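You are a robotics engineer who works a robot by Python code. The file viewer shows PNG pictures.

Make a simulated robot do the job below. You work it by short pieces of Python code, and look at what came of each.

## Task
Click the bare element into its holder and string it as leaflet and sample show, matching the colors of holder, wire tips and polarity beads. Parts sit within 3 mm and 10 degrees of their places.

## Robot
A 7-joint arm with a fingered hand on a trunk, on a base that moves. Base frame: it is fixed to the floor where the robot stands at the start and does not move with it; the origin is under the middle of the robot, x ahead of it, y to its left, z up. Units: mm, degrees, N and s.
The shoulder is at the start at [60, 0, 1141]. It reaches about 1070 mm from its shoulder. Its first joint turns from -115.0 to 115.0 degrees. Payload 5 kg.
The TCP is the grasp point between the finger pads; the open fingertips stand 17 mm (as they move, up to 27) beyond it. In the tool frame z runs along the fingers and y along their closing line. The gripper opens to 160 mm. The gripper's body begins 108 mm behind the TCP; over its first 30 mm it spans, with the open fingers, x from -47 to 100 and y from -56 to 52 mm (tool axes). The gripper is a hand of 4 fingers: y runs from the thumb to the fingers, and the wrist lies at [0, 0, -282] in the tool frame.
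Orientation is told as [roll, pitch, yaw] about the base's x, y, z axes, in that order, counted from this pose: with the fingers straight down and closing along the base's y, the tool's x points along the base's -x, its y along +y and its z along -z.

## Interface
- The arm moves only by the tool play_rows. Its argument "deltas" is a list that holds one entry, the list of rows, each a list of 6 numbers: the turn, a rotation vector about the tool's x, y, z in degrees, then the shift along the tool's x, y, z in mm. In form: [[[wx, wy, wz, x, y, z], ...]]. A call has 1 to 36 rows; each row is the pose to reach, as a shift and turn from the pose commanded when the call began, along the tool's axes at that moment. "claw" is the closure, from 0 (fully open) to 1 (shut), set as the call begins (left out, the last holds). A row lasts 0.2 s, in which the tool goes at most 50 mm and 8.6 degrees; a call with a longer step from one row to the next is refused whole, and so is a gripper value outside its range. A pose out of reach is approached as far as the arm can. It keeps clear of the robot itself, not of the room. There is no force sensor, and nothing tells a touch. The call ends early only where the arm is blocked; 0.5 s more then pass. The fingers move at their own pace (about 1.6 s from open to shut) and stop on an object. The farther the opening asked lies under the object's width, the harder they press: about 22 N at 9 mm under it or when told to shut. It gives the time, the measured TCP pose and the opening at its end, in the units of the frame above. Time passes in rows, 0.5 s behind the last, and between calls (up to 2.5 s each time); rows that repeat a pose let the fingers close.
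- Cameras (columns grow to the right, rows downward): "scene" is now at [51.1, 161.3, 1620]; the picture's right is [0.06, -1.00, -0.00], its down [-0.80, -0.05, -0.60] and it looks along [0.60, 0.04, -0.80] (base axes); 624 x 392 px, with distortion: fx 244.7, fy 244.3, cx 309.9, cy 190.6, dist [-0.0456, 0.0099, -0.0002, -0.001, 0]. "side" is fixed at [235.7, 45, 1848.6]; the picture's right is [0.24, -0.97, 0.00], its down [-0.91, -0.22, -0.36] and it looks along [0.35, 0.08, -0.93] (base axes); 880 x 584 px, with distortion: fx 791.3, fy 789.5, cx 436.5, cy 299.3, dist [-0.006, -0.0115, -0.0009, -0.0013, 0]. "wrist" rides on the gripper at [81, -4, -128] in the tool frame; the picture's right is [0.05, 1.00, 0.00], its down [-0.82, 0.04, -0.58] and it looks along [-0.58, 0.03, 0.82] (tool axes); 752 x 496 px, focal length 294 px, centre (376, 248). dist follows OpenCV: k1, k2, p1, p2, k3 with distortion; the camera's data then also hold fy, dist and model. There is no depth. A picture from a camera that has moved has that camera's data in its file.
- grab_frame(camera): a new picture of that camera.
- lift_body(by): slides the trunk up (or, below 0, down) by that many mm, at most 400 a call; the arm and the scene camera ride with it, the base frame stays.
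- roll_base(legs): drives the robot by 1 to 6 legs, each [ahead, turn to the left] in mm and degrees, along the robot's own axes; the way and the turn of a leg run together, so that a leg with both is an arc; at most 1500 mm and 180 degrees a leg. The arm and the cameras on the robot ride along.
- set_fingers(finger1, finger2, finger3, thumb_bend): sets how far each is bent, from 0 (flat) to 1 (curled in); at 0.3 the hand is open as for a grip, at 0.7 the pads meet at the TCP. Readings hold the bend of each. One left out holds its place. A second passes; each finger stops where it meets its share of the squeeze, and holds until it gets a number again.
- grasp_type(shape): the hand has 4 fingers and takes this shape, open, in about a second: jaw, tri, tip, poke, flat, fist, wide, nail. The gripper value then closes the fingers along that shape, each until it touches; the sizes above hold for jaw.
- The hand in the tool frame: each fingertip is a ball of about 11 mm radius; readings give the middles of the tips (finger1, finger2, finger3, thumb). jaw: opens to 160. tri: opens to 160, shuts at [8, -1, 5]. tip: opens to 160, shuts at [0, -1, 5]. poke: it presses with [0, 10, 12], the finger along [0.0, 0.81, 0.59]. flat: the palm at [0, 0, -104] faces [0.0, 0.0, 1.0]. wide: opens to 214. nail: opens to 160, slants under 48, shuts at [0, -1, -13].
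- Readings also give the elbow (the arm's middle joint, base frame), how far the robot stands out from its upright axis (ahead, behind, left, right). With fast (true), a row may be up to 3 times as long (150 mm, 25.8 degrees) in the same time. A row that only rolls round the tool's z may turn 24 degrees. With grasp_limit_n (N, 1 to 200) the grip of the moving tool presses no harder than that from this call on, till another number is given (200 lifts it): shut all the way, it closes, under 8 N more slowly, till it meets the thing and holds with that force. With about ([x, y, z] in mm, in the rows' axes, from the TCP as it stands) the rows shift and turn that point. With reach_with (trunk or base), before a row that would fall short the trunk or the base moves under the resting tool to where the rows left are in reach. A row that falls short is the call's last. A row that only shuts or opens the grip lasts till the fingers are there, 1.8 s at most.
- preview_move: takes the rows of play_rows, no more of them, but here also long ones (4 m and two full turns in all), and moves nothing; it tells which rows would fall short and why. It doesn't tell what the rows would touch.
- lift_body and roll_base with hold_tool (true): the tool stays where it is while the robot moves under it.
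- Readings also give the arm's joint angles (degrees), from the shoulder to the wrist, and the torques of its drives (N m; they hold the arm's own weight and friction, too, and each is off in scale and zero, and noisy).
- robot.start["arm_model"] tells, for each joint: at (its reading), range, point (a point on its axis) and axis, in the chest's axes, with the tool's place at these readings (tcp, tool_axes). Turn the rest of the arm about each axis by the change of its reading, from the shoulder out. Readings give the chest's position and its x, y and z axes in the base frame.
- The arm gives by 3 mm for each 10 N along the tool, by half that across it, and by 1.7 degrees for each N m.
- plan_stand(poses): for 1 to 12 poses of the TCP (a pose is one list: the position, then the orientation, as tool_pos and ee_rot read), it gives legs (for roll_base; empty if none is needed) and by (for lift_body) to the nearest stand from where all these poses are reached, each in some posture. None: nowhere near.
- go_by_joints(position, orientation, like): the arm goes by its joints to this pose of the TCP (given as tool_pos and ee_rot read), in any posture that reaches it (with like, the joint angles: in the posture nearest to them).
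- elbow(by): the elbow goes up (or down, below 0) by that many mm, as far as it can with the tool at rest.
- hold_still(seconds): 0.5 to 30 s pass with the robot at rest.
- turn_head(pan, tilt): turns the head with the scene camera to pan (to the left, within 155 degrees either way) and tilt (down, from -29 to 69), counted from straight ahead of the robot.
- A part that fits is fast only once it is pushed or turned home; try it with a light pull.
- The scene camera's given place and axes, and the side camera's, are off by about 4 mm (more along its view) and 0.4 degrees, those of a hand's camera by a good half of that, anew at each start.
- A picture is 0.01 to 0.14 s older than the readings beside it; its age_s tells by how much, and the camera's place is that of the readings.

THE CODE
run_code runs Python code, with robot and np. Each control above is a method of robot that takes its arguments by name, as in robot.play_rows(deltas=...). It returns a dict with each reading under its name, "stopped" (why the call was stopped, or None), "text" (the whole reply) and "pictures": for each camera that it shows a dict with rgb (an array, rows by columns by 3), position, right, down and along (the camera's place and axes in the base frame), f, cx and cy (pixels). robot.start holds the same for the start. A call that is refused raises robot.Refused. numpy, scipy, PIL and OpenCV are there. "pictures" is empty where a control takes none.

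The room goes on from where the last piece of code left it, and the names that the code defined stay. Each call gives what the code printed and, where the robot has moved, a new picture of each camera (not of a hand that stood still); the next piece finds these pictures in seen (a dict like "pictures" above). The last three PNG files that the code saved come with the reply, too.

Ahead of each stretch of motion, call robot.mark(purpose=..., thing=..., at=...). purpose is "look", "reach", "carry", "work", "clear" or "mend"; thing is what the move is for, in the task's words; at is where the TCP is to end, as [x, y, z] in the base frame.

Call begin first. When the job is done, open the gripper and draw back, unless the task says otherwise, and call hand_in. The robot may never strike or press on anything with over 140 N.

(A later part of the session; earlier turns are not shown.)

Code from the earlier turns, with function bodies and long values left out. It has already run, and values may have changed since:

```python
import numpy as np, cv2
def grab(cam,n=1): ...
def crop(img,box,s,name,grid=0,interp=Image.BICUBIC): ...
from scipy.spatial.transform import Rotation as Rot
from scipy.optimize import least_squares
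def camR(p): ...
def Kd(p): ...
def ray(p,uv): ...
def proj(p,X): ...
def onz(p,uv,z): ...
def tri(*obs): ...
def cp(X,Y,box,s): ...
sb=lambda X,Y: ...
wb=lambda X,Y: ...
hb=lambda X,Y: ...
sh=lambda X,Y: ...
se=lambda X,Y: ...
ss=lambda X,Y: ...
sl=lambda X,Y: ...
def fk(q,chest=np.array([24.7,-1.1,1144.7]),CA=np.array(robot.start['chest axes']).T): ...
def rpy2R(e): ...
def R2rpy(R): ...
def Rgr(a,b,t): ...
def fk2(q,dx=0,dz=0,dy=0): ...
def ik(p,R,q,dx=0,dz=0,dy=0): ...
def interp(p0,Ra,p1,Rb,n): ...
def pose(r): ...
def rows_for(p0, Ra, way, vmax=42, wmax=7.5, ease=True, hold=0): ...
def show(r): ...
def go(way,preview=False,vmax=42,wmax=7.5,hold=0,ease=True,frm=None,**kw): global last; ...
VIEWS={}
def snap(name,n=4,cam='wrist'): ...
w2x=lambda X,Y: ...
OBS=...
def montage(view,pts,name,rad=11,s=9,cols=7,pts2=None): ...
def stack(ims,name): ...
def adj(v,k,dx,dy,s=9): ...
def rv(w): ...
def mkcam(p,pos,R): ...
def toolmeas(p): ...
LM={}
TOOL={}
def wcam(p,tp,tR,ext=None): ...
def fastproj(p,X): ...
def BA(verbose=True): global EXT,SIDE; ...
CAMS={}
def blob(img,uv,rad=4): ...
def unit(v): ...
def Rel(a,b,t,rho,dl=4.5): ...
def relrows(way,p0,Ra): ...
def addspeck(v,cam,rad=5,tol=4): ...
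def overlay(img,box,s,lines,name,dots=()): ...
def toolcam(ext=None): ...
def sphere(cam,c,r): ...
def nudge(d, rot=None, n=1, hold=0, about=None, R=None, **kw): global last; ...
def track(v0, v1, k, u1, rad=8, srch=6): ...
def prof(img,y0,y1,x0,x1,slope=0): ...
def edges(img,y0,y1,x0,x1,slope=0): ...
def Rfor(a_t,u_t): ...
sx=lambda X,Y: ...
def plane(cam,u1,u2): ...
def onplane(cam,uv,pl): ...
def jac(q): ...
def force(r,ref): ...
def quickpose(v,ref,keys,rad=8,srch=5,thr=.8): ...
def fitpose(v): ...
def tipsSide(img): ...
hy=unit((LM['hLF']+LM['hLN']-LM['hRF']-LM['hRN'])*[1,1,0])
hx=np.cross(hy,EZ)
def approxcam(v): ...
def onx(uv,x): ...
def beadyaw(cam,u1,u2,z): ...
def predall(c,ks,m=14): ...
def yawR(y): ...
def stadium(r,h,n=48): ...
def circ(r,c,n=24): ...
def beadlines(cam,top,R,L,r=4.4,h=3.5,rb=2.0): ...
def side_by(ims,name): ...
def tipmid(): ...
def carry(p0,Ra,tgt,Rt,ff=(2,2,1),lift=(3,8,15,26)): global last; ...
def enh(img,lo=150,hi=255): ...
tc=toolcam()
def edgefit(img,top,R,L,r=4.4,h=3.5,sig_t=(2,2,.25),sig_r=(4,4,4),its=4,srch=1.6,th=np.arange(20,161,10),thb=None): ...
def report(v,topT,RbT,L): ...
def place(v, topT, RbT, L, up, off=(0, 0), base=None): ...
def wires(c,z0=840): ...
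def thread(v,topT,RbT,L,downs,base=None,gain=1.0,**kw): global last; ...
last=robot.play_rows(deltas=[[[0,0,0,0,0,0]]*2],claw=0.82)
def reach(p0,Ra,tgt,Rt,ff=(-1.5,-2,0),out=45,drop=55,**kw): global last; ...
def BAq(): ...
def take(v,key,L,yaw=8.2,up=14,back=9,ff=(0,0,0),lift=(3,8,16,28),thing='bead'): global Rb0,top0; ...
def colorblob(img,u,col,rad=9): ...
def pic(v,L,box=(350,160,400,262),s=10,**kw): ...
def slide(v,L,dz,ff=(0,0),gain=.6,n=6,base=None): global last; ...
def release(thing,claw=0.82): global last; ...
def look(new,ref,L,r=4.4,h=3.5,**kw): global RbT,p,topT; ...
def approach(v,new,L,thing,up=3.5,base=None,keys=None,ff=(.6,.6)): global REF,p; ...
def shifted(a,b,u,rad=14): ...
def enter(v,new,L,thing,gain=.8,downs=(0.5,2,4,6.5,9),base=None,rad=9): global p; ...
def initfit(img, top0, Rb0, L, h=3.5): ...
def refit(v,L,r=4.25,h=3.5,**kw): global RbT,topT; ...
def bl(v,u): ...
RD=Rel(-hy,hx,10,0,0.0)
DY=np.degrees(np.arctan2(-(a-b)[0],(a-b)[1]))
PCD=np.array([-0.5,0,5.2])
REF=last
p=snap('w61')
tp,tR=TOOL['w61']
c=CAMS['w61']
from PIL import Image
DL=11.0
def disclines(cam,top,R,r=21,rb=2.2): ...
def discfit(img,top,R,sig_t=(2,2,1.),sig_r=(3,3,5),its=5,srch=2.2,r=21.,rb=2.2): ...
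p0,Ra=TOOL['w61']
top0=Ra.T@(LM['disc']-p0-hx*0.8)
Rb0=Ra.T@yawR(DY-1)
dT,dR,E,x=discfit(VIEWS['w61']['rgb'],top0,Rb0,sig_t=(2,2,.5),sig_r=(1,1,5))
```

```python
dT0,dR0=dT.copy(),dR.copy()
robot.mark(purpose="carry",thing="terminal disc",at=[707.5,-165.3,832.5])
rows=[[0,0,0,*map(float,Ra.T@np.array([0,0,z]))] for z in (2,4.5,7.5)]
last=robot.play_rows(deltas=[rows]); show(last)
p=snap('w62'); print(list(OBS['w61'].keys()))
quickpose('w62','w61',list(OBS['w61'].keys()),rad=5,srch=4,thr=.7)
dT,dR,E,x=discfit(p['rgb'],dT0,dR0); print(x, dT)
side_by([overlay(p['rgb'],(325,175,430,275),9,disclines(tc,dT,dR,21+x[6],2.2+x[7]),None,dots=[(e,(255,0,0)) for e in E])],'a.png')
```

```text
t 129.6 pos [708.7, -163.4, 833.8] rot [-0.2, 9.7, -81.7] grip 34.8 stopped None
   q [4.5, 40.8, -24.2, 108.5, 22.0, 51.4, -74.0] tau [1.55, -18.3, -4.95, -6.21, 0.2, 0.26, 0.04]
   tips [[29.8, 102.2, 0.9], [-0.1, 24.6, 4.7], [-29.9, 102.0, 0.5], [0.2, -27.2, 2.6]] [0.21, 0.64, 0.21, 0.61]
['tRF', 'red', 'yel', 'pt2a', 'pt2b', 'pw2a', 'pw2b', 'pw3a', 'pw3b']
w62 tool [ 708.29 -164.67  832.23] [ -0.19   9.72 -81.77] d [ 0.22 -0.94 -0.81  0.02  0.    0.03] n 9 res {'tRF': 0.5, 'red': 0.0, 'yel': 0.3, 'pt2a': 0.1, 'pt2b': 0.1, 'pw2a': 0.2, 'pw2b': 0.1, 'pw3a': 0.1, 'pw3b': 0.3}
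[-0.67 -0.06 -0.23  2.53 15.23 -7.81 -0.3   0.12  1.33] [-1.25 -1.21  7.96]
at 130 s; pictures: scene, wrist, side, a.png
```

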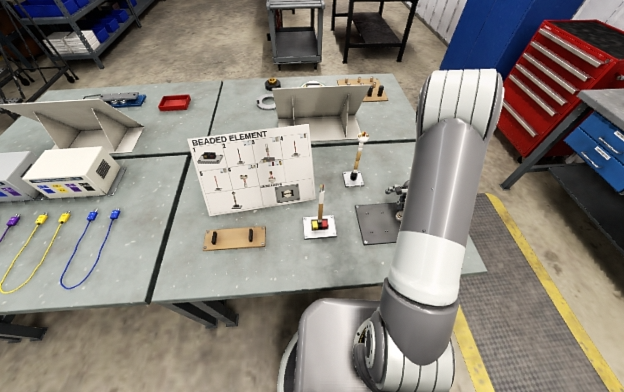

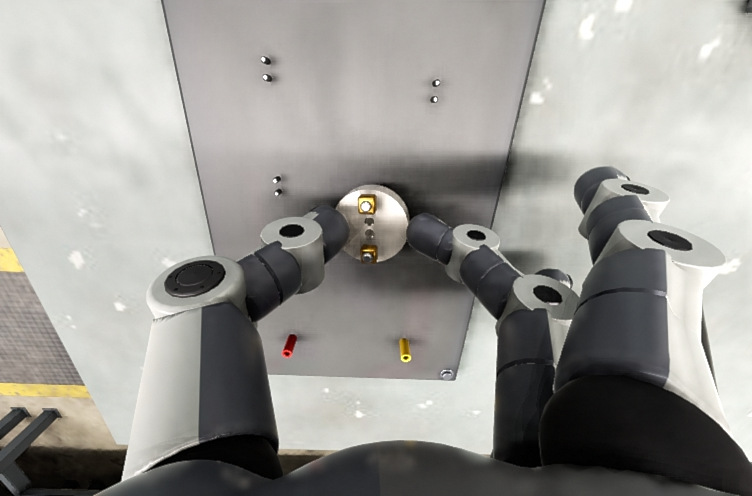

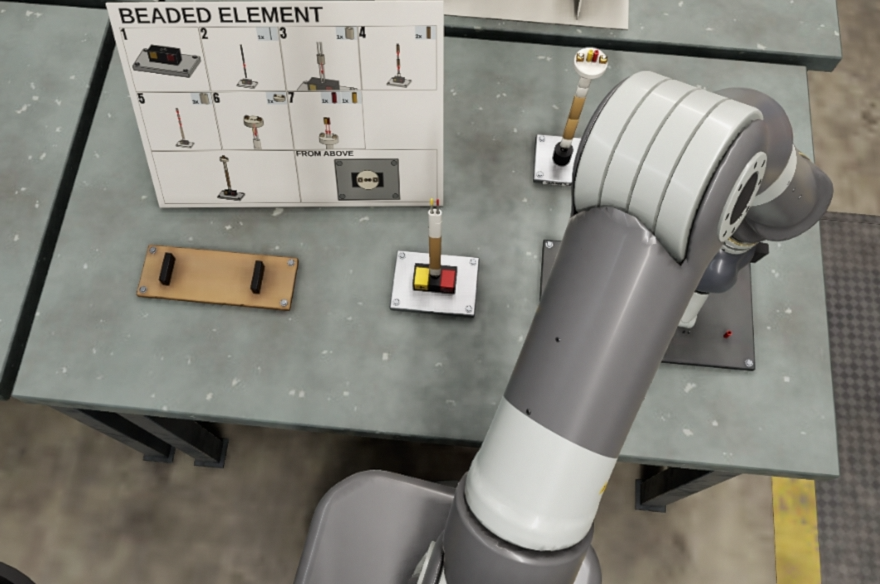

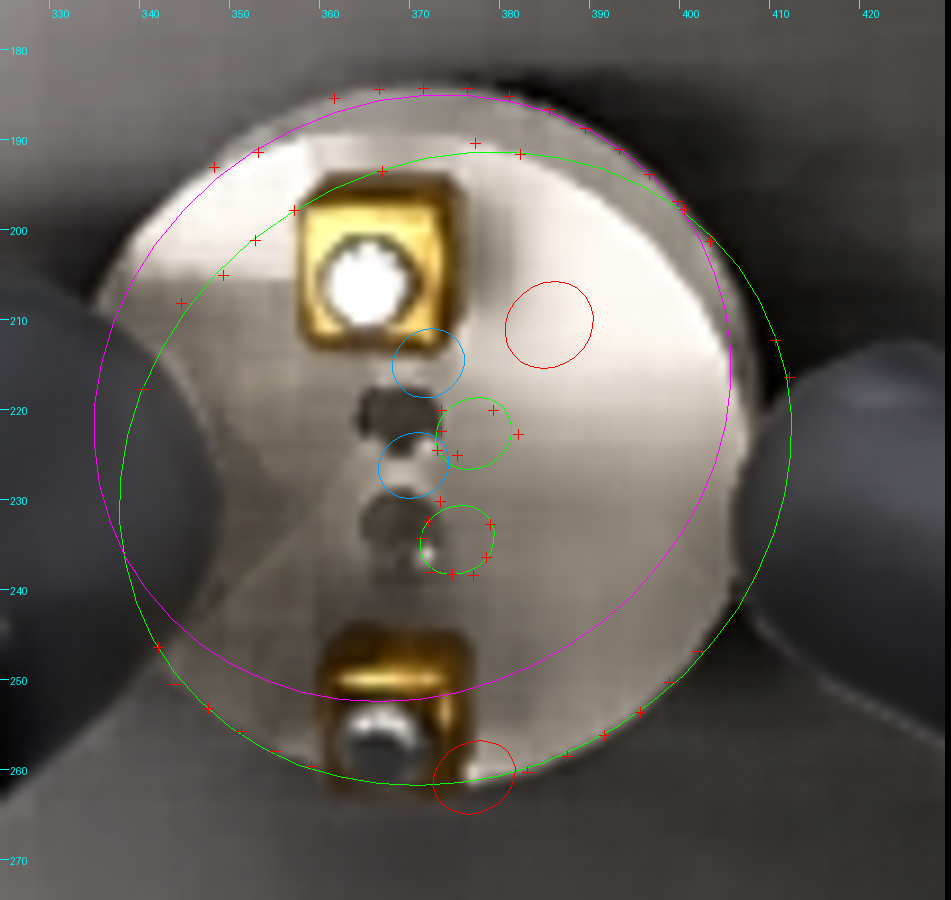

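```python
p=snap('w63'); quickpose('w63','w62',list(OBS['w62'].keys()),rad=5,srch=4,thr=.7)
dT,dR,E,x=discfit(p['rgb'],dT0+dR0@np.array([-4.5,0.5,-1.5]),dR0@rv(np.array([0,-12.,0])),sig_t=(2,2,2),sig_r=(4,4,5)); print(x, dT)
tp,tR=TOOL['w63']; print('world',tp+tR@dT,(tR@dR).round(3)); 
for s in (1,-1): print('rim bottom',tp+tR@(dT+dR@[21*s,0,-10.6]))
side_by([overlay(p['rgb'],(325,175,430,275),9,disclines(tc,dT,dR,21+x[6],2.2+x[7]),None,dots=[(e,(255,0,0)) for e in E])],'a.png')
```

```text
w63 tool [ 708.29 -164.66  832.23] [ -0.19   9.72 -81.77] d [ 0.22 -0.93 -0.8   0.01  0.    0.04] n 9 res {'tRF': 0.5, 'red': 0.1, 'yel': 0.3, 'pt2a': 0.0, 'pt2b': 0.0, 'pw2a': 0.2, 'pw2b': 0.1, 'pw3a': 0.1, 'pw3b': 0.3}
[-0.35 -0.53 -0.89 -0.78  2.57 -0.42  0.06  0.13  0.07] [-1.81 -5.16 10.17]
world [ 703.16 -165.47  821.92] [[ 0.97 -0.18 -0.17]
 [ 0.18  0.98 -0.02]
 [ 0.17 -0.01  0.98]]
rim bottom [ 725.33 -161.46  815.15]
rim bottom [ 684.69 -169.11  807.82]
at 130 s; pictures: a.png
```

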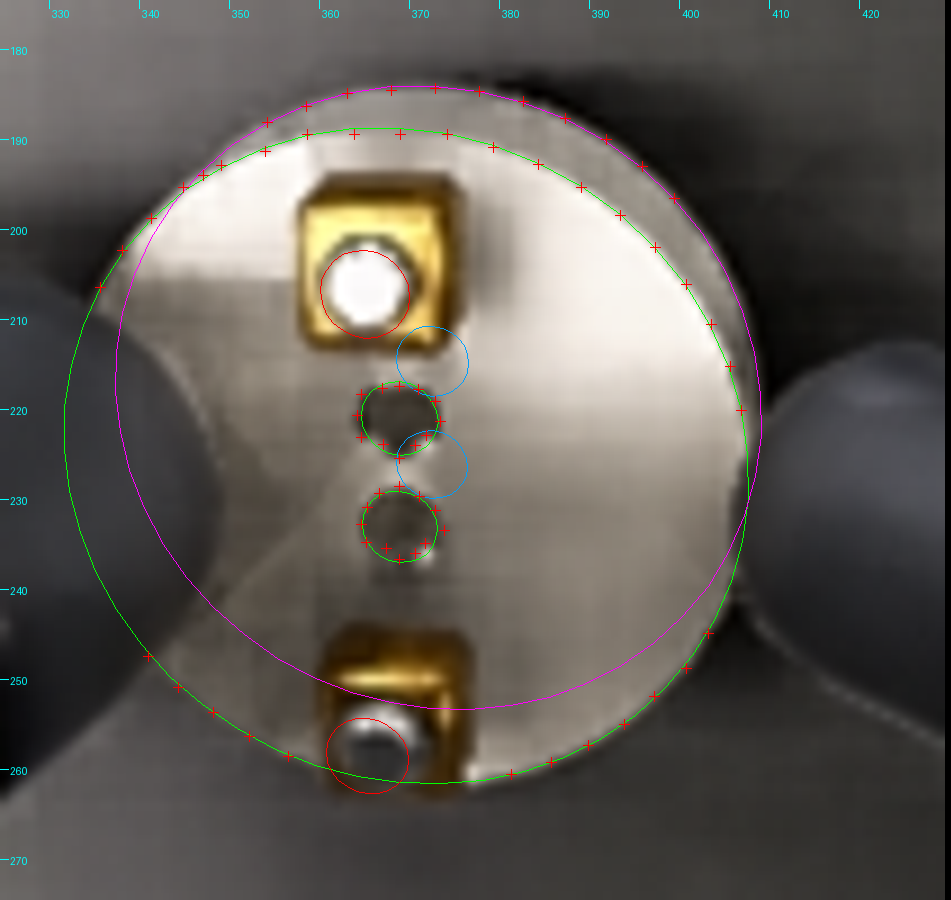

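```python
tp,tR=TOOL['w63']
robot.mark(purpose="mend",thing="terminal disc",at=[708,-165,852])
last=robot.play_rows(deltas=[[[0,0,0,*map(float,tR.T@np.array([0,0,-1.5]))]]*2],claw=0.66); show(last)
RN=Rel(-hy,hx,0,0,0); print(RN, R2rpy(RN))
p=snap('w64'); quickpose('w64','w62',list(OBS['w62'].keys()),rad=5,srch=4,thr=.7)
# is an upright hand in reach over the wires?
for lean in (0,4,7):
    R_=Rel(-hy,hx,lean,0,0)
    print(lean); go([(np.array([690,-100,1000.]),R_),(np.array([650,120,1095.]),R_),(np.array([647.5,146.8,1085.]),R_),(np.array([647.5,146.8,1030.]),R_)],preview=True,vmax=60,wmax=20)
```

```text
t 130.5 pos [706.9, -164.8, 829.8] rot [-0.3, 9.7, -81.7] grip 56.3 stopped None
   q [4.6, 40.9, -24.0, 108.7, 22.3, 51.1, -74.1] tau [1.17, -18.79, -4.99, -5.67, 0.47, 0.21, 0.02]
   tips [[30.0, 124.0, -14.5], [-0.2, 38.4, 6.9], [-30.4, 124.3, -14.5], [0.0, -43.0, 3.6]] [0.03, 0.56, 0.02, 0.55]
[[-0.14  0.99  0.  ]
 [ 0.99  0.14  0.  ]
 [ 0.    0.   -1.  ]] [  0.     0.   -81.74]
w64 tool [ 707.29 -164.3   829.71] [ -0.29   9.74 -81.77] d [ 0.31 -0.01 -0.22  0.04  0.01  0.01] n 9 res {'tRF': 0.4, 'red': 0.0, 'yel': 0.2, 'pt2a': 0.1, 'pt2b': 0.2, 'pw2a': 0.3, 'pw2b': 0.1, 'pw3a': 0.1, 'pw3b': 0.1}
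0
11 every row is in reach
fingertips at the last pose, as now bent (base frame): [[767.0, 194.0, 1047.0], [686.0, 152.0, 1024.0], [775.0, 134.0, 1047.0], [605.0, 140.0, 1027.0]]
4
11 every row is in reach
fingertips at the last pose, as now bent (base frame): [[767.0, 193.0, 1049.0], [686.0, 152.0, 1024.0], [775.0, 133.0, 1044.0], [605.0, 141.0, 1027.0]]
7
11 every row is in reach
fingertips at the last pose, as now bent (base frame): [[767.0, 192.0, 1050.0], [686.0, 153.0, 1024.0], [775.0, 133.0, 1043.0], [605.0, 141.0, 1027.0]]
at 131 s; pictures: scene, wrist, side
```

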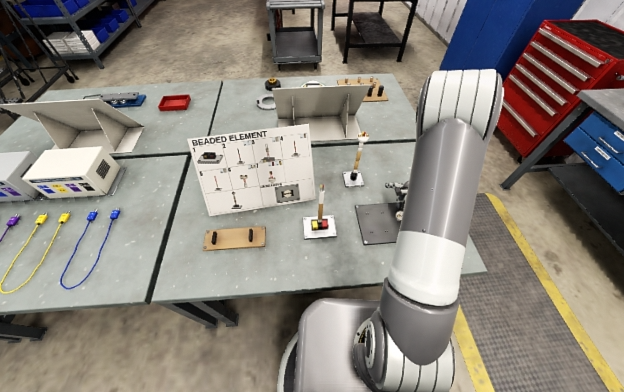

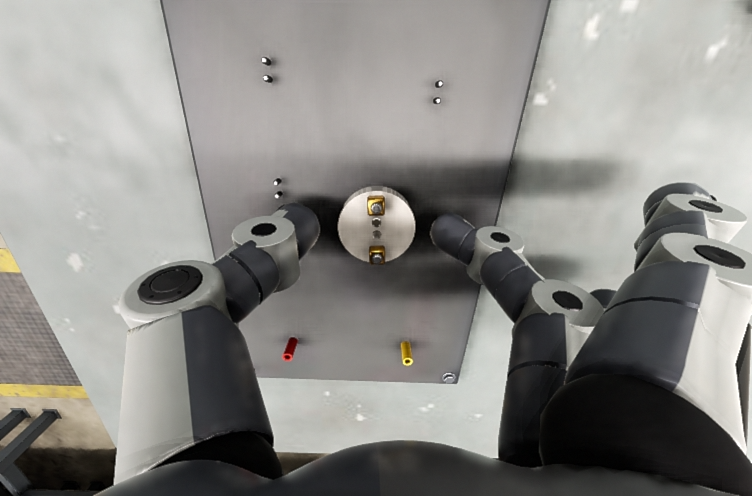

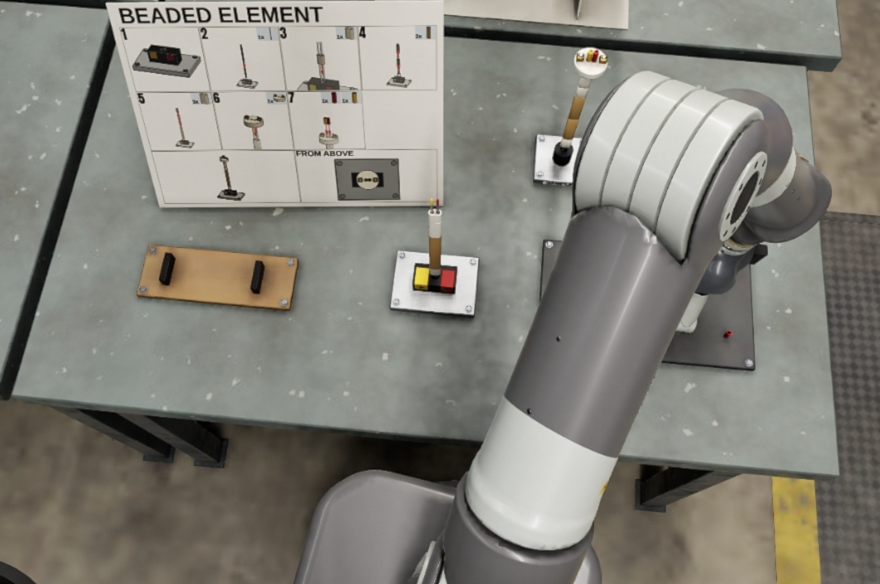

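```python
p0,Ra=TOOL['w64']
dT,dR,E,x=discfit(VIEWS['w64']['rgb'],Ra.T@(np.array([706.6,-165.2,818.95])-p0),Ra.T@yawR(11),sig_t=(2,2,.3),sig_r=(.5,.5,5)); print(x)
DW=p0+Ra@dT; Rw=Ra@dR; DY2=np.degrees(np.arctan2(-Rw[0,1],Rw[1,1])); print('disc',DW,DY2)
side_by([overlay(VIEWS['w64']['rgb'],(325,175,430,275),6,disclines(tc,dT,dR,21+x[6],2.2+x[7]),None,dots=[(e,(255,0,0)) for e in E])],'a.png')
tgt=np.array([DW[0]+0.8,DW[1],848.])
robot.mark(purpose="mend",thing="terminal disc",at=[float(a) for a in tgt])
go([(tgt,RN)],frm=TOOL['w64'],vmax=10,wmax=5)
last=robot.grasp_type(shape='nail'); show(last)
p=snap('w65'); quickpose('w65','w64',list(OBS['w64'].keys()),rad=5,srch=5,thr=.7)
```

```text
[-0.38 -0.03 -0.05  0.14  0.05  5.83  0.14  0.03 -0.5 ]
disc [ 706.23 -165.3   818.9 ] 16.825398073698793
t 131.8 pos [708.4, -167.0, 848.0] rot [0.5, 0.0, -82.0] grip 54.2 stopped None
   q [-4.6, 37.1, -29.6, 113.7, 20.5, 42.0, -64.5] tau [0.46, -17.69, -6.55, -6.07, -0.05, -0.22, 0.07]
   tips [[29.5, 123.7, -14.4], [-0.2, 38.4, 6.9], [-29.5, 125.5, -14.4], [-0.1, -40.4, 4.4]] [0.02, 0.56, 0.02, 0.56]
t 132.7 pos [708.3, -166.9, 847.6] rot [0.4, 0.0, -81.9] grip 160.0 stopped None
   q [-4.7, 37.1, -29.6, 113.6, 20.4, 42.0, -64.5] tau [0.92, -17.9, -6.43, -6.31, 0.12, -0.03, 0.07]
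   tips [[29.5, 123.7, -14.4], [0.3, 88.7, 7.3], [-29.5, 125.5, -14.4], [0.0, -89.1, 6.3]] [0.02, 0.31, 0.02, 0.31]
w65 tool [ 707.95 -166.65  847.87] [  0.44   0.16 -81.92] d [-0.13  0.37 -0.14  0.09  0.01  0.03] n 8 res {'red': 0.4, 'yel': 0.2, 'pt2a': 0.1, 'pt2b': 0.3, 'pw2a': 0.2, 'pw2b': 0.3, 'pw3a': 0.1, 'pw3b': 0.1}
at 133 s; pictures: scene, wrist, side, a.png
```

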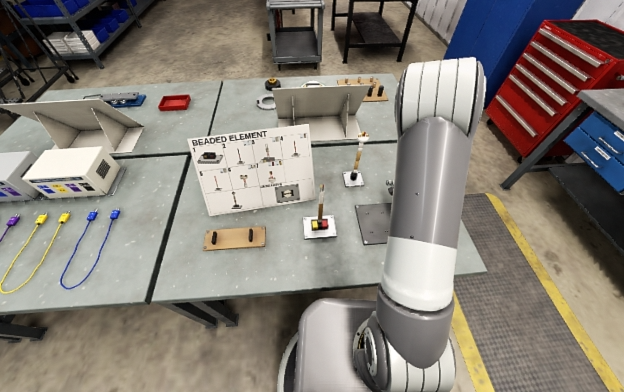

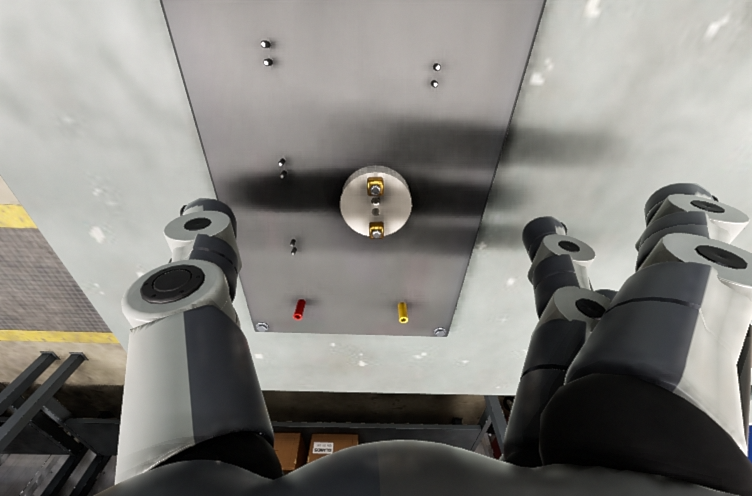

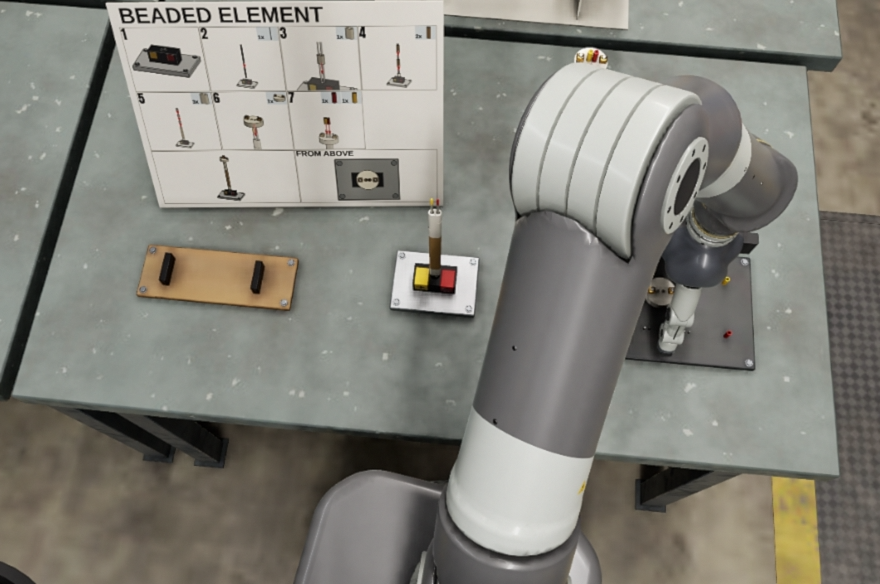

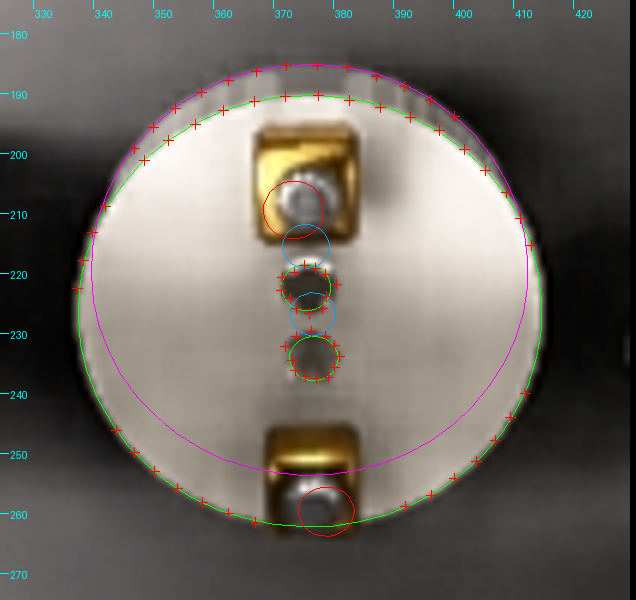

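```python
tgt=np.array([DW[0]+0.3,DW[1],837.])
robot.mark(purpose="reach",thing="terminal disc",at=[float(a) for a in tgt])
tp,tR=TOOL['w65']; w=np.degrees(Rot.from_matrix(tR.T@RN).as_rotvec()); d=tR.T@(tgt-tp)
rows=[[float(a) for a in np.r_[w,d]*s] for s in (.15,.35,.55,.75,.9,1)]
last=robot.play_rows(deltas=[rows],claw=0.69); show(last)
p=snap('w66'); quickpose('w66','w65',list(OBS['w65'].keys()),rad=5,srch=5,thr=.7)
side_by([overlay(p['rgb'],(270,160,490,290),6,[],None)],'a.png')
```

```text
t 134.4 pos [706.3, -163.3, 838.4] rot [-0.3, -0.3, -81.6] grip 71.5 stopped None
   q [-4.9, 38.3, -29.2, 113.6, 20.7, 41.1, -64.1] tau [1.22, -17.63, -6.37, -6.51, 0.11, 0.07, 0.04]
   tips [[29.5, 123.7, -14.4], [0.5, 38.9, -4.0], [-29.5, 125.5, -14.4], [0.2, -55.2, 3.7]] [0.02, 0.58, 0.02, 0.49]
w66 tool [ 705.75 -164.57  837.79] [ -0.33  -0.1  -81.58] d [ 0.4  -1.24  0.15  0.12  0.    0.09] n 7 res {'red': 0.5, 'yel': 0.2, 'pt2a': 0.1, 'pt2b': 0.4, 'pw2a': 0.5, 'pw2b': 0.2, 'pw3a': 0.2}
at 135 s; pictures: scene, wrist, side, a.png
```

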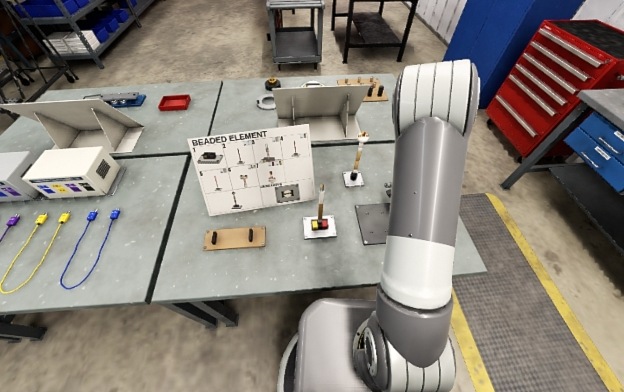

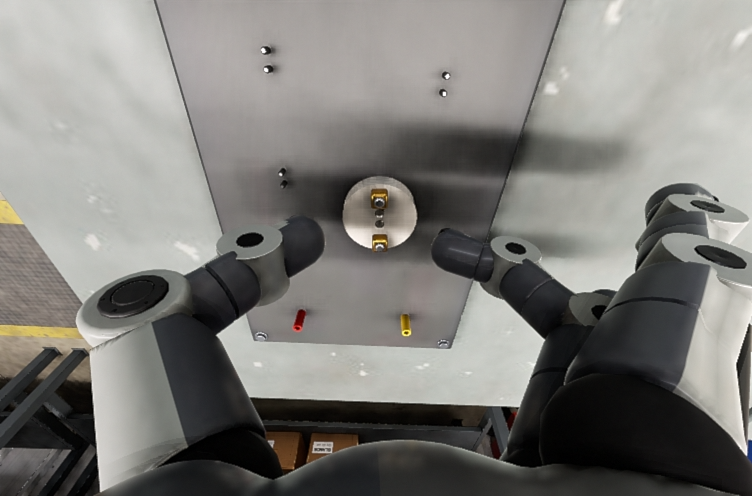

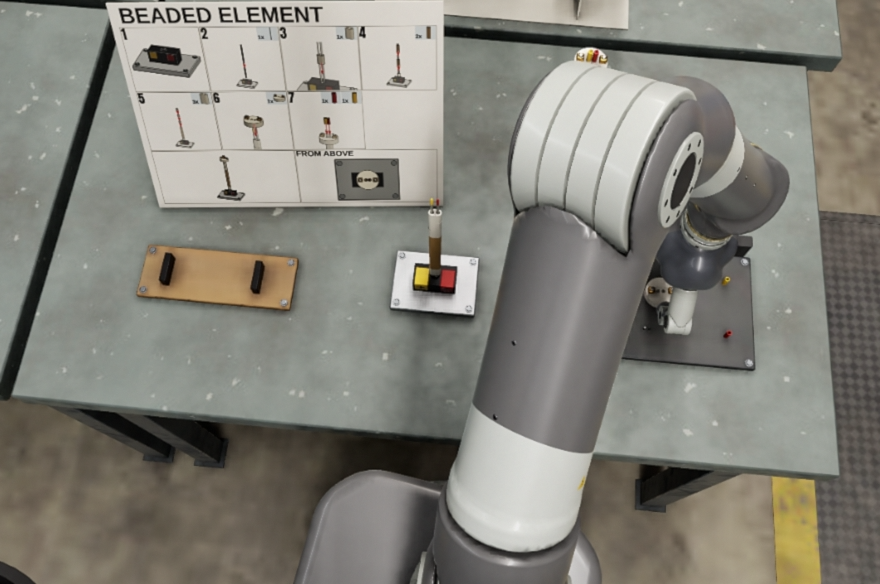

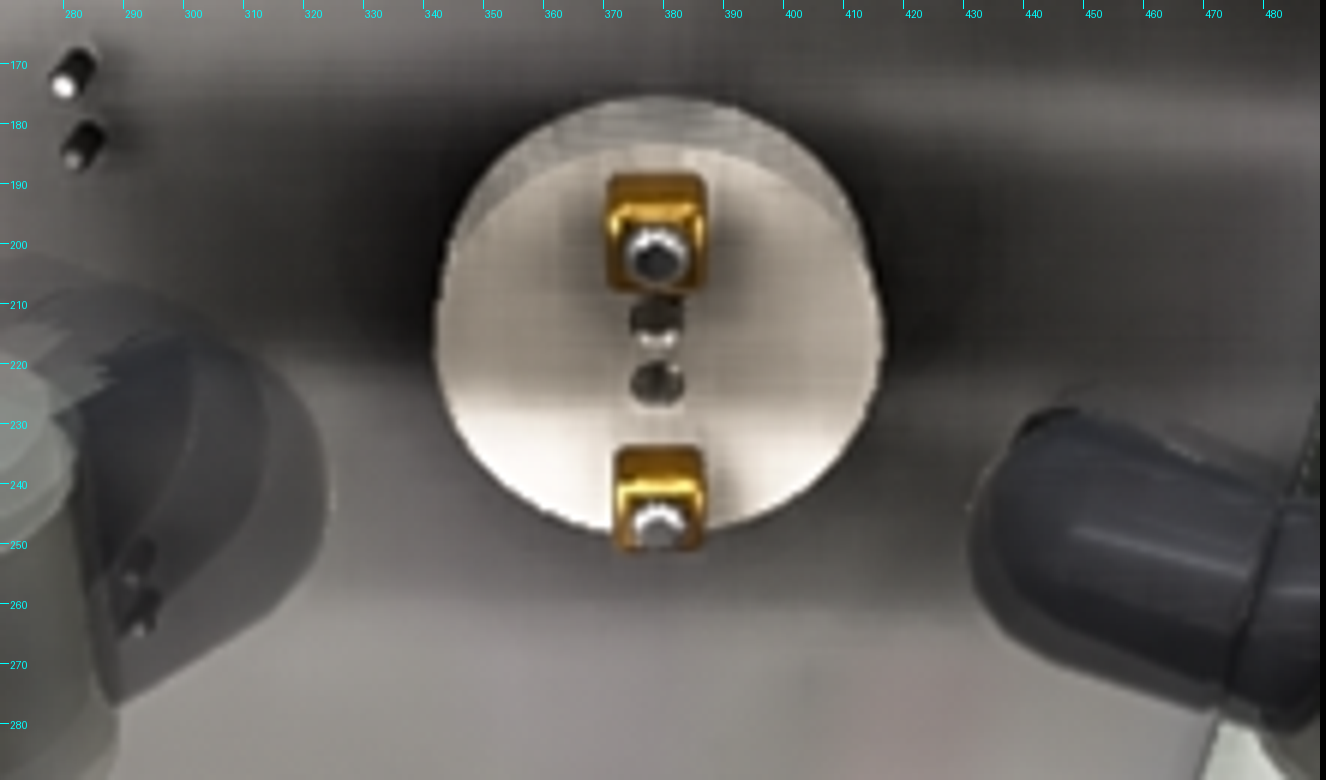

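```python
last=robot.hold_still(seconds=0.5); show(last)
p=snap('w66'); quickpose('w66','w65',list(OBS['w65'].keys()),rad=5,srch=5,thr=.7)
side_by([overlay(enh(p['rgb'],0,170),(270,160,490,290),6,[],None)],'a.png')
```

```text
t 135.3 pos [706.3, -163.3, 838.5] rot [-0.3, -0.3, -81.6] grip 50.3 stopped None
   q [-4.9, 38.3, -29.2, 113.6, 20.7, 41.1, -64.1] tau [1.32, -17.75, -6.43, -6.29, 0.13, -0.02, 0.08]
   tips [[29.5, 123.7, -14.4], [-0.2, 35.3, -10.7], [-30.4, 121.6, -12.0], [0.3, -37.4, -11.9]] [0.01, 0.61, 0.03, 0.43]
w66 tool [ 705.78 -164.56  837.78] [ -0.34  -0.1  -81.59] d [ 0.43 -1.24  0.09  0.11  0.01  0.09] n 7 res {'red': 0.4, 'yel': 0.2, 'pt2a': 0.0, 'pt2b': 0.5, 'pw2a': 0.4, 'pw2b': 0.2, 'pw3a': 0.2}
at 135 s; pictures: scene, wrist, side, a.png
```

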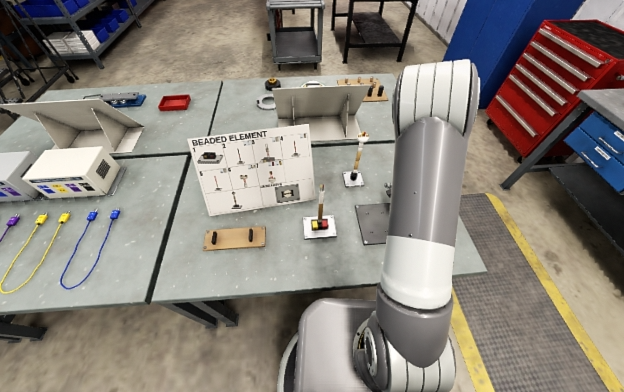

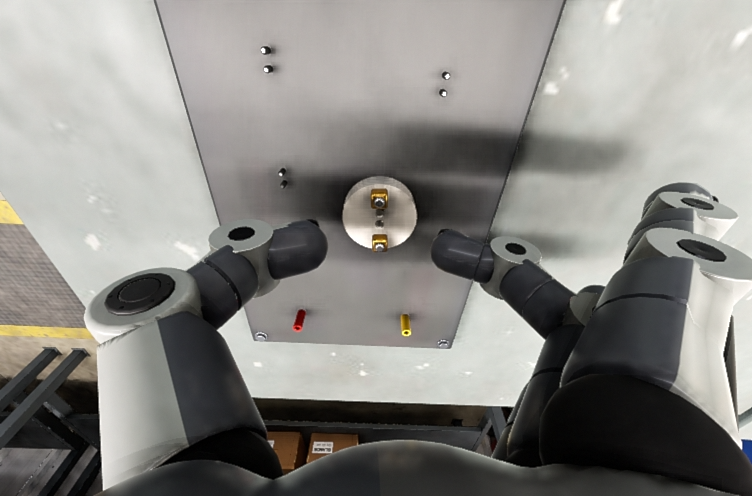

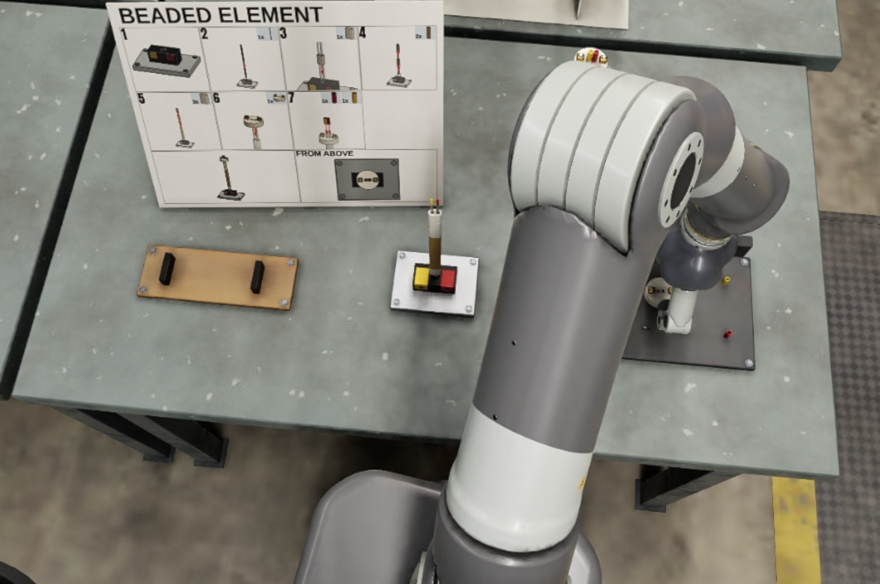

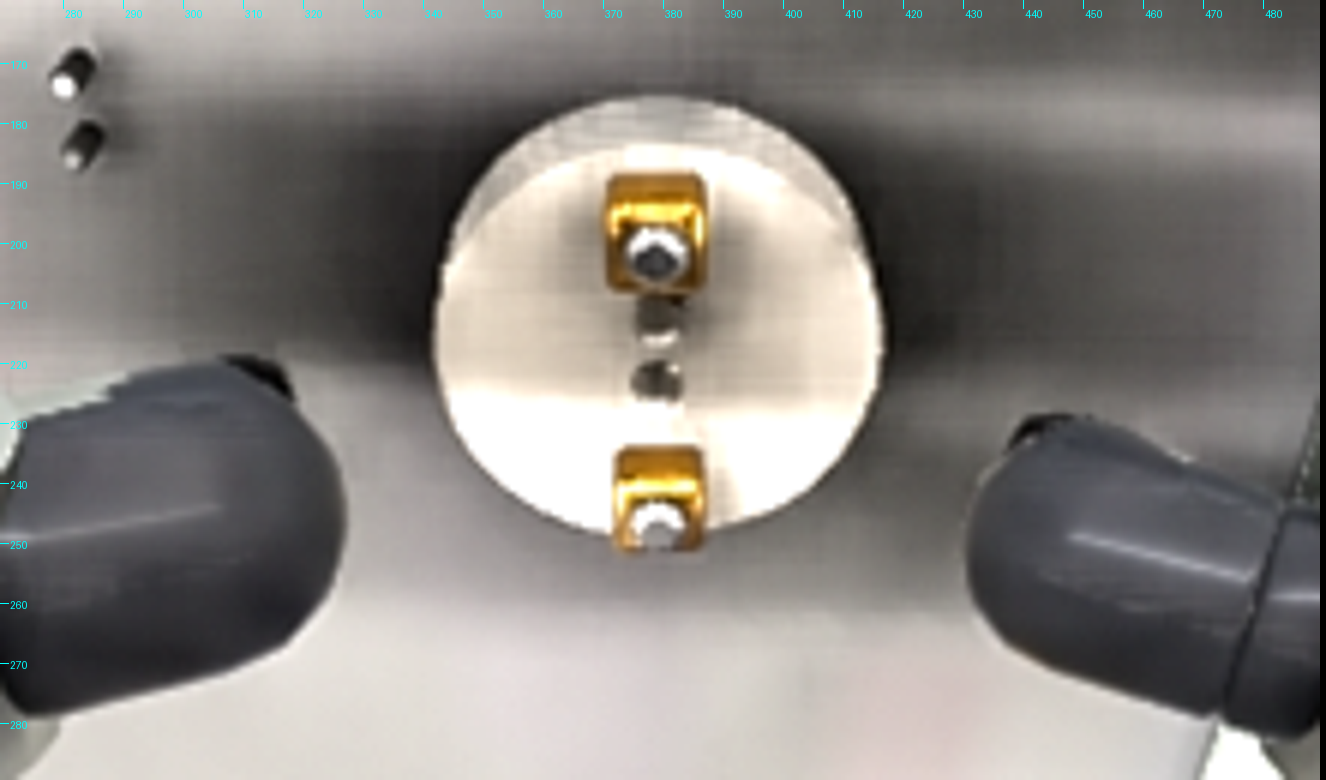

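```python
TH=7.0
def discmodel(x,r=21.1,rb=2.2,L=10.55):
    def arc(t): t=np.radians(t); return np.c_[np.cos(t),np.sin(t),0*t]
    a1=arc(np.r_[np.arange(30,151,7.5),np.arange(210,252,7.5),np.arange(292,331,7.5)]); a2=arc(np.arange(45,136,7.5)); a3=arc(np.arange(0,360,30)); a4=arc(np.array([180,210,240,270,300,330,0]))
    P=[a1*(r+x[6]),a2*(r+x[6])-[0,0,L+x[8]],a4*(rb+x[7])+[0,3.5,0],a3*(rb+x[7])-[0,3.5,0]]; N=[a1,a2,a4,a3]
    for yc in (14.2,-14.2):
        for s in (1,-1):
            ys=yc+np.array([-2.5,-1,.5,2.]); P.append(np.c_[np.full(4,s*(4.1+x[9])),ys,np.full(4,TH-1)]); N.append(np.tile([s,0,0.],(4,1)))
    return np.concatenate(P),np.concatenate(N)
def discfit(img,top,R,sig_t=(2,2,1.),sig_r=(3,3,5),its=5,srch=2.2):
    g=cv2.GaussianBlur(img.astype(np.float32),(0,0),.5); x=np.zeros(10)
    def W(x,P): return fastproj(tc,top+R@x[:3]+P@(R@rv(x[3:6])).T)
    for it in range(its):
        P,N=discmodel(x); u=W(x,P); n=W(x,P+.1*N)-u; n/=np.linalg.norm(n,axis=1)[:,None]; sr=srch if it<3 else 1.3; s=np.arange(-sr,sr+.01,.1); E=[];wt=[]
        for a,b in zip(u,n):
            f=lambda d:cv2.remap(g,(a[0]+b[0]*(s+d))[None].astype(np.float32),(a[1]+b[1]*(s+d))[None].astype(np.float32),cv2.INTER_CUBIC)[0]
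            gr=np.linalg.norm(f(.5)-f(-.5),axis=1); i=gr.argmax(); E.append(a+b*s[i]); wt.append(min(1,gr[i]/15)*(0<i<len(s)-1))
        E=np.array(E);wt=np.array(wt)
        fun=lambda x:np.r_[((W(x,discmodel(x)[0])-E)*n).sum(1)*wt/.4,x[:3]/sig_t,x[3:6]/sig_r,x[6]/.1,x[7]/.3,x[8]/.2,x[9]/.3]
        x=least_squares(fun,x,loss='soft_l1').x
    return top+R@x[:3],R@rv(x[3:6]),E[wt>.3],x
ims=[]
for v in ('w64','w65','w66'):
    p0,Ra=TOOL[v]
    dT,dR,E,x=discfit(VIEWS[v]['rgb'],Ra.T@(DW-p0),Ra.T@yawR(12),sig_t=(2,2,.3),sig_r=(.5,.5,5)); Rw=Ra@dR
    print(v,x,p0+Ra@dT,np.degrees(np.arctan2(-Rw[0,1],Rw[1,1])))
    ims.append(overlay(VIEWS[v]['rgb'],(332,160,422,270),5,disclines(tc,dT,dR),None,dots=[(e,(255,0,0)) for e in E]))
side_by(ims,'a.png')
```

```text
w64 [-0.02  0.05 -0.01  0.04 -0.2   0.58  0.02  0.21 -0.03  0.27] [ 706.21 -165.26  818.89] 12.578842584090376
w65 [-0.14 -0.21  0.05 -0.01 -0.08  0.14  0.03  0.26  0.03  0.24] [ 706.14 -165.54  818.95] 12.139666258936632
w66 [-0.07 -0.3   0.08  0.21  0.18  0.18  0.04  0.01  0.08  0.34] [ 706.22 -165.61  818.98] 12.175271928328275
at 135 s; pictures: a.png
```

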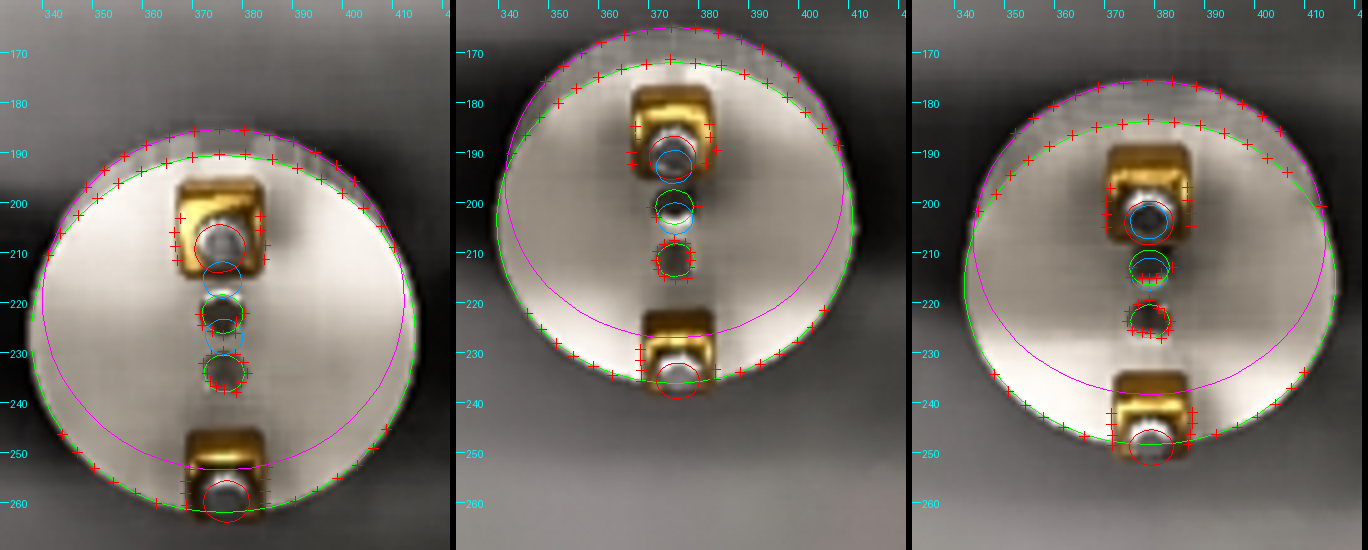

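```python
DW=np.array([706.2,-165.5,818.95]); DY2=12.2
REF=last; tp,tR=TOOL['w66']
tgt=np.array([706.1,-165.5,810.5])
robot.mark(purpose="reach",thing="terminal disc",at=[float(a) for a in tgt])
d=tgt-tp
rows=[[0,0,0,*map(float,tR.T@(d*[min(1,2*s),min(1,2*s),s]))] for s in (.2,.48,.72,.88,1)]
last=robot.play_rows(deltas=[rows]); show(last); print('F',force(last,REF))
p=snap('w67'); quickpose('w67','w66',list(OBS['w66'].keys()),rad=5,srch=5,thr=.7)
p0,Ra=TOOL['w67']; dT,dR,E,x=discfit(p['rgb'],Ra.T@(DW-p0),Ra.T@yawR(DY2),sig_t=(2,2,.3),sig_r=(.5,.5,5)); print(x,dT)
side_by([overlay(enh(p['rgb'],0,200),(290,180,470,310),7,disclines(tc,dT,dR),None)],'a.png')
```

```text
t 136.7 pos [706.9, -166.3, 811.8] rot [-0.4, -0.2, -81.6] grip 49.4 stopped None
   q [-3.0, 41.4, -26.8, 113.1, 23.4, 38.0, -64.6] tau [1.2, -18.38, -5.34, -5.95, 0.27, -0.17, 0.05]
   tips [[29.7, 125.3, -14.7], [-0.2, 35.3, -10.7], [-30.4, 121.6, -12.0], [-0.2, -37.7, -13.0]] [0.01, 0.61, 0.03, 0.45]
F [-0.59 -0.43  0.65]
w67 tool [ 706.56 -164.69  810.45] [ -0.42   0.05 -81.57] d [-0.01  0.53  0.07  0.25  0.02  0.05] n 7 res {'red': 0.5, 'yel': 0.2, 'pt2a': 0.2, 'pt2b': 0.4, 'pw2a': 0.3, 'pw2b': 0.3, 'pw3a': 0.2}
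[-0.11 -0.22  0.05  0.27 -0.18 -0.69  0.03 -0.03  0.2   0.12] [-0.97 -0.63 -8.55]
at 137 s; pictures: scene, wrist, side, a.png
```

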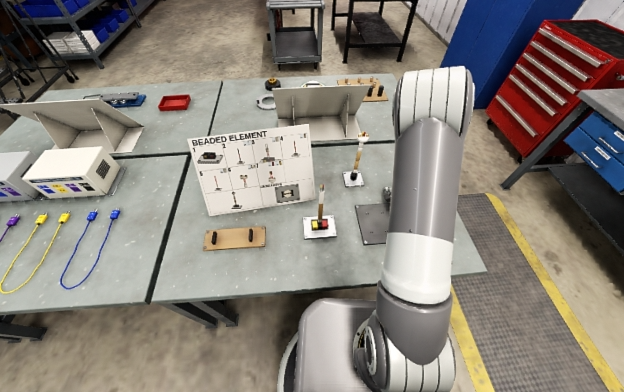

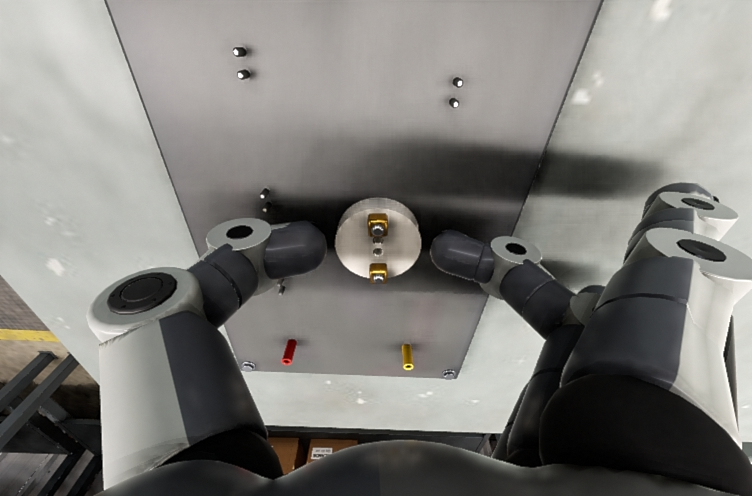

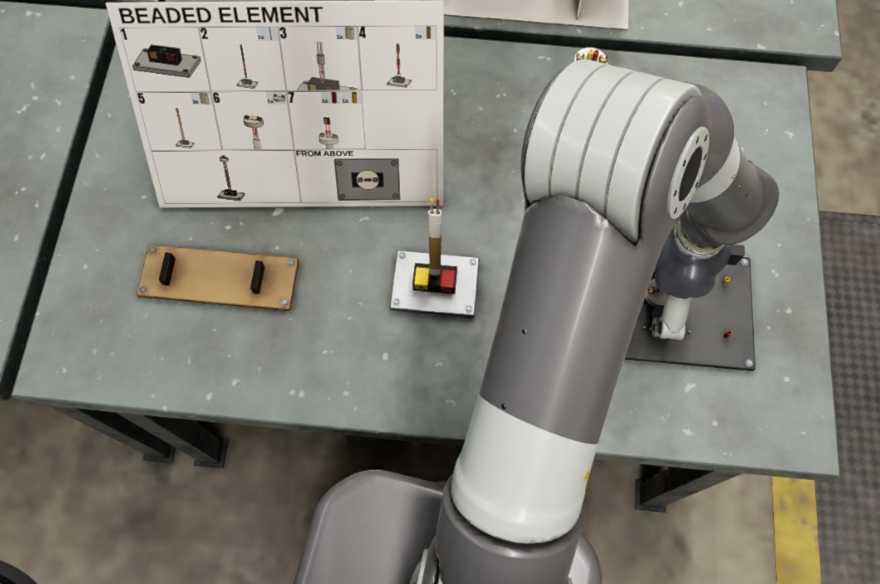

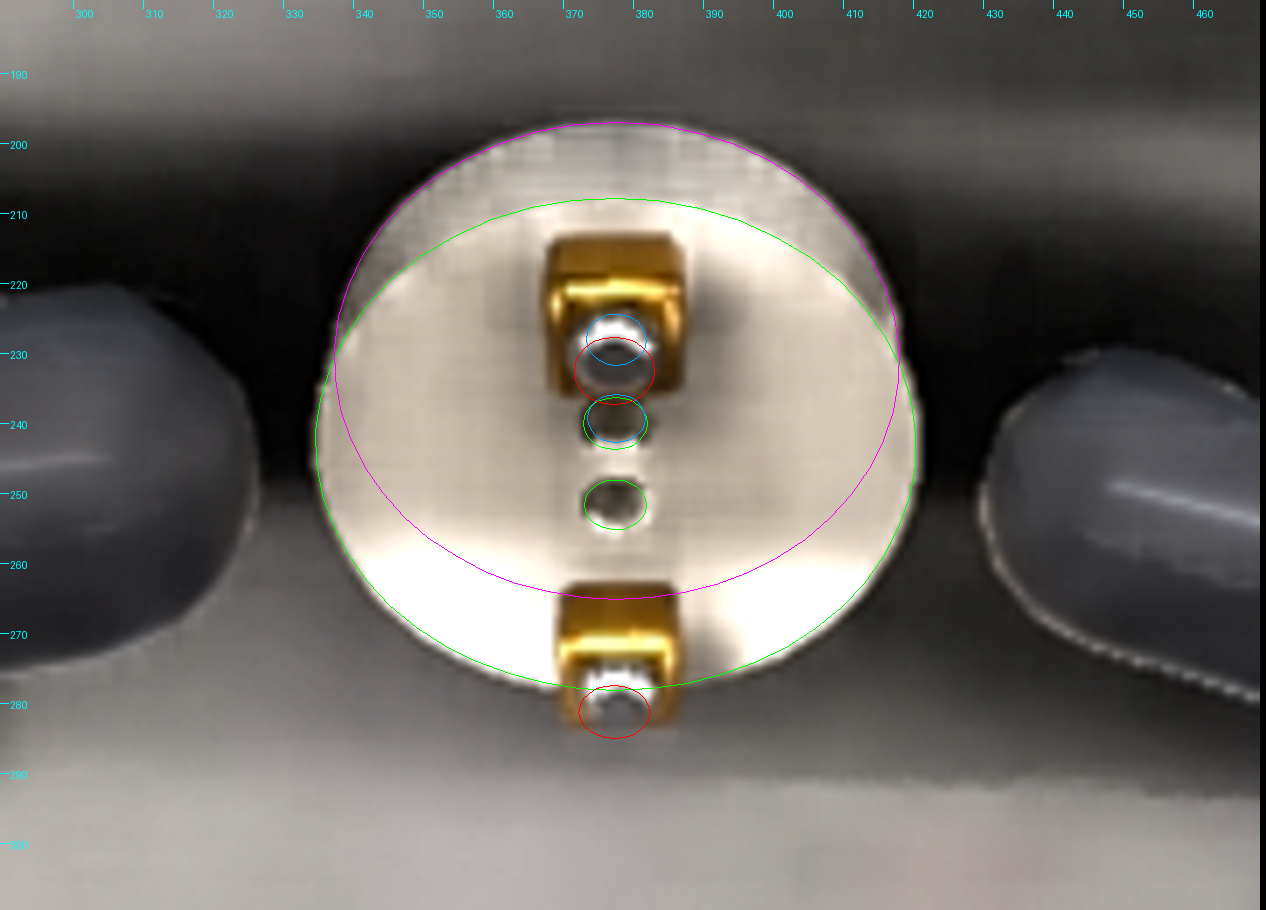

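```python
nudge([-0.2,-0.6,-3.5],n=2); print('F',force(last,REF))
p=snap('w68'); quickpose('w68','w67',list(OBS['w67'].keys()),rad=5,srch=5,thr=.7)
p0,Ra=TOOL['w68']; dT,dR,E,x=discfit(p['rgb'],Ra.T@(DW-p0),Ra.T@yawR(DY2),sig_t=(2,2,.3),sig_r=(.5,.5,5)); print(x,dT)
side_by([overlay(enh(p['rgb'],0,200),(290,180,470,310),7,disclines(tc,dT,dR),None)],'a.png')
```

```text
t 137.2 pos [706.3, -164.9, 808.3] rot [-0.3, -0.1, -81.6] grip 49.5 stopped None
   q [-2.6, 41.7, -26.5, 113.0, 23.7, 37.6, -64.9] tau [1.16, -17.2, -5.16, -4.51, 0.28, 0.11, -0.03]
   tips [[29.7, 125.3, -14.7], [-0.2, 35.3, -10.7], [-30.4, 121.6, -12.0], [-0.2, -37.7, -13.0]] [0.01, 0.62, 0.03, 0.45]
F [ 0.8  -1.01  2.5 ]
w68 tool [ 706.54 -166.12  808.13] [ -0.31   0.04 -81.55] d [-0.18 -1.34 -0.43  0.22  0.02  0.04] n 7 res {'red': 0.3, 'yel': 0.3, 'pt2a': 0.2, 'pt2b': 0.6, 'pw2a': 0.2, 'pw2b': 0.3, 'pw3a': 0.2}
[ 0.   -0.3   0.12  0.13  0.09 -0.21  0.04 -0.72  0.34  0.36] [  0.37  -0.28 -10.93]
at 137 s; pictures: scene, wrist, side, a.png
```

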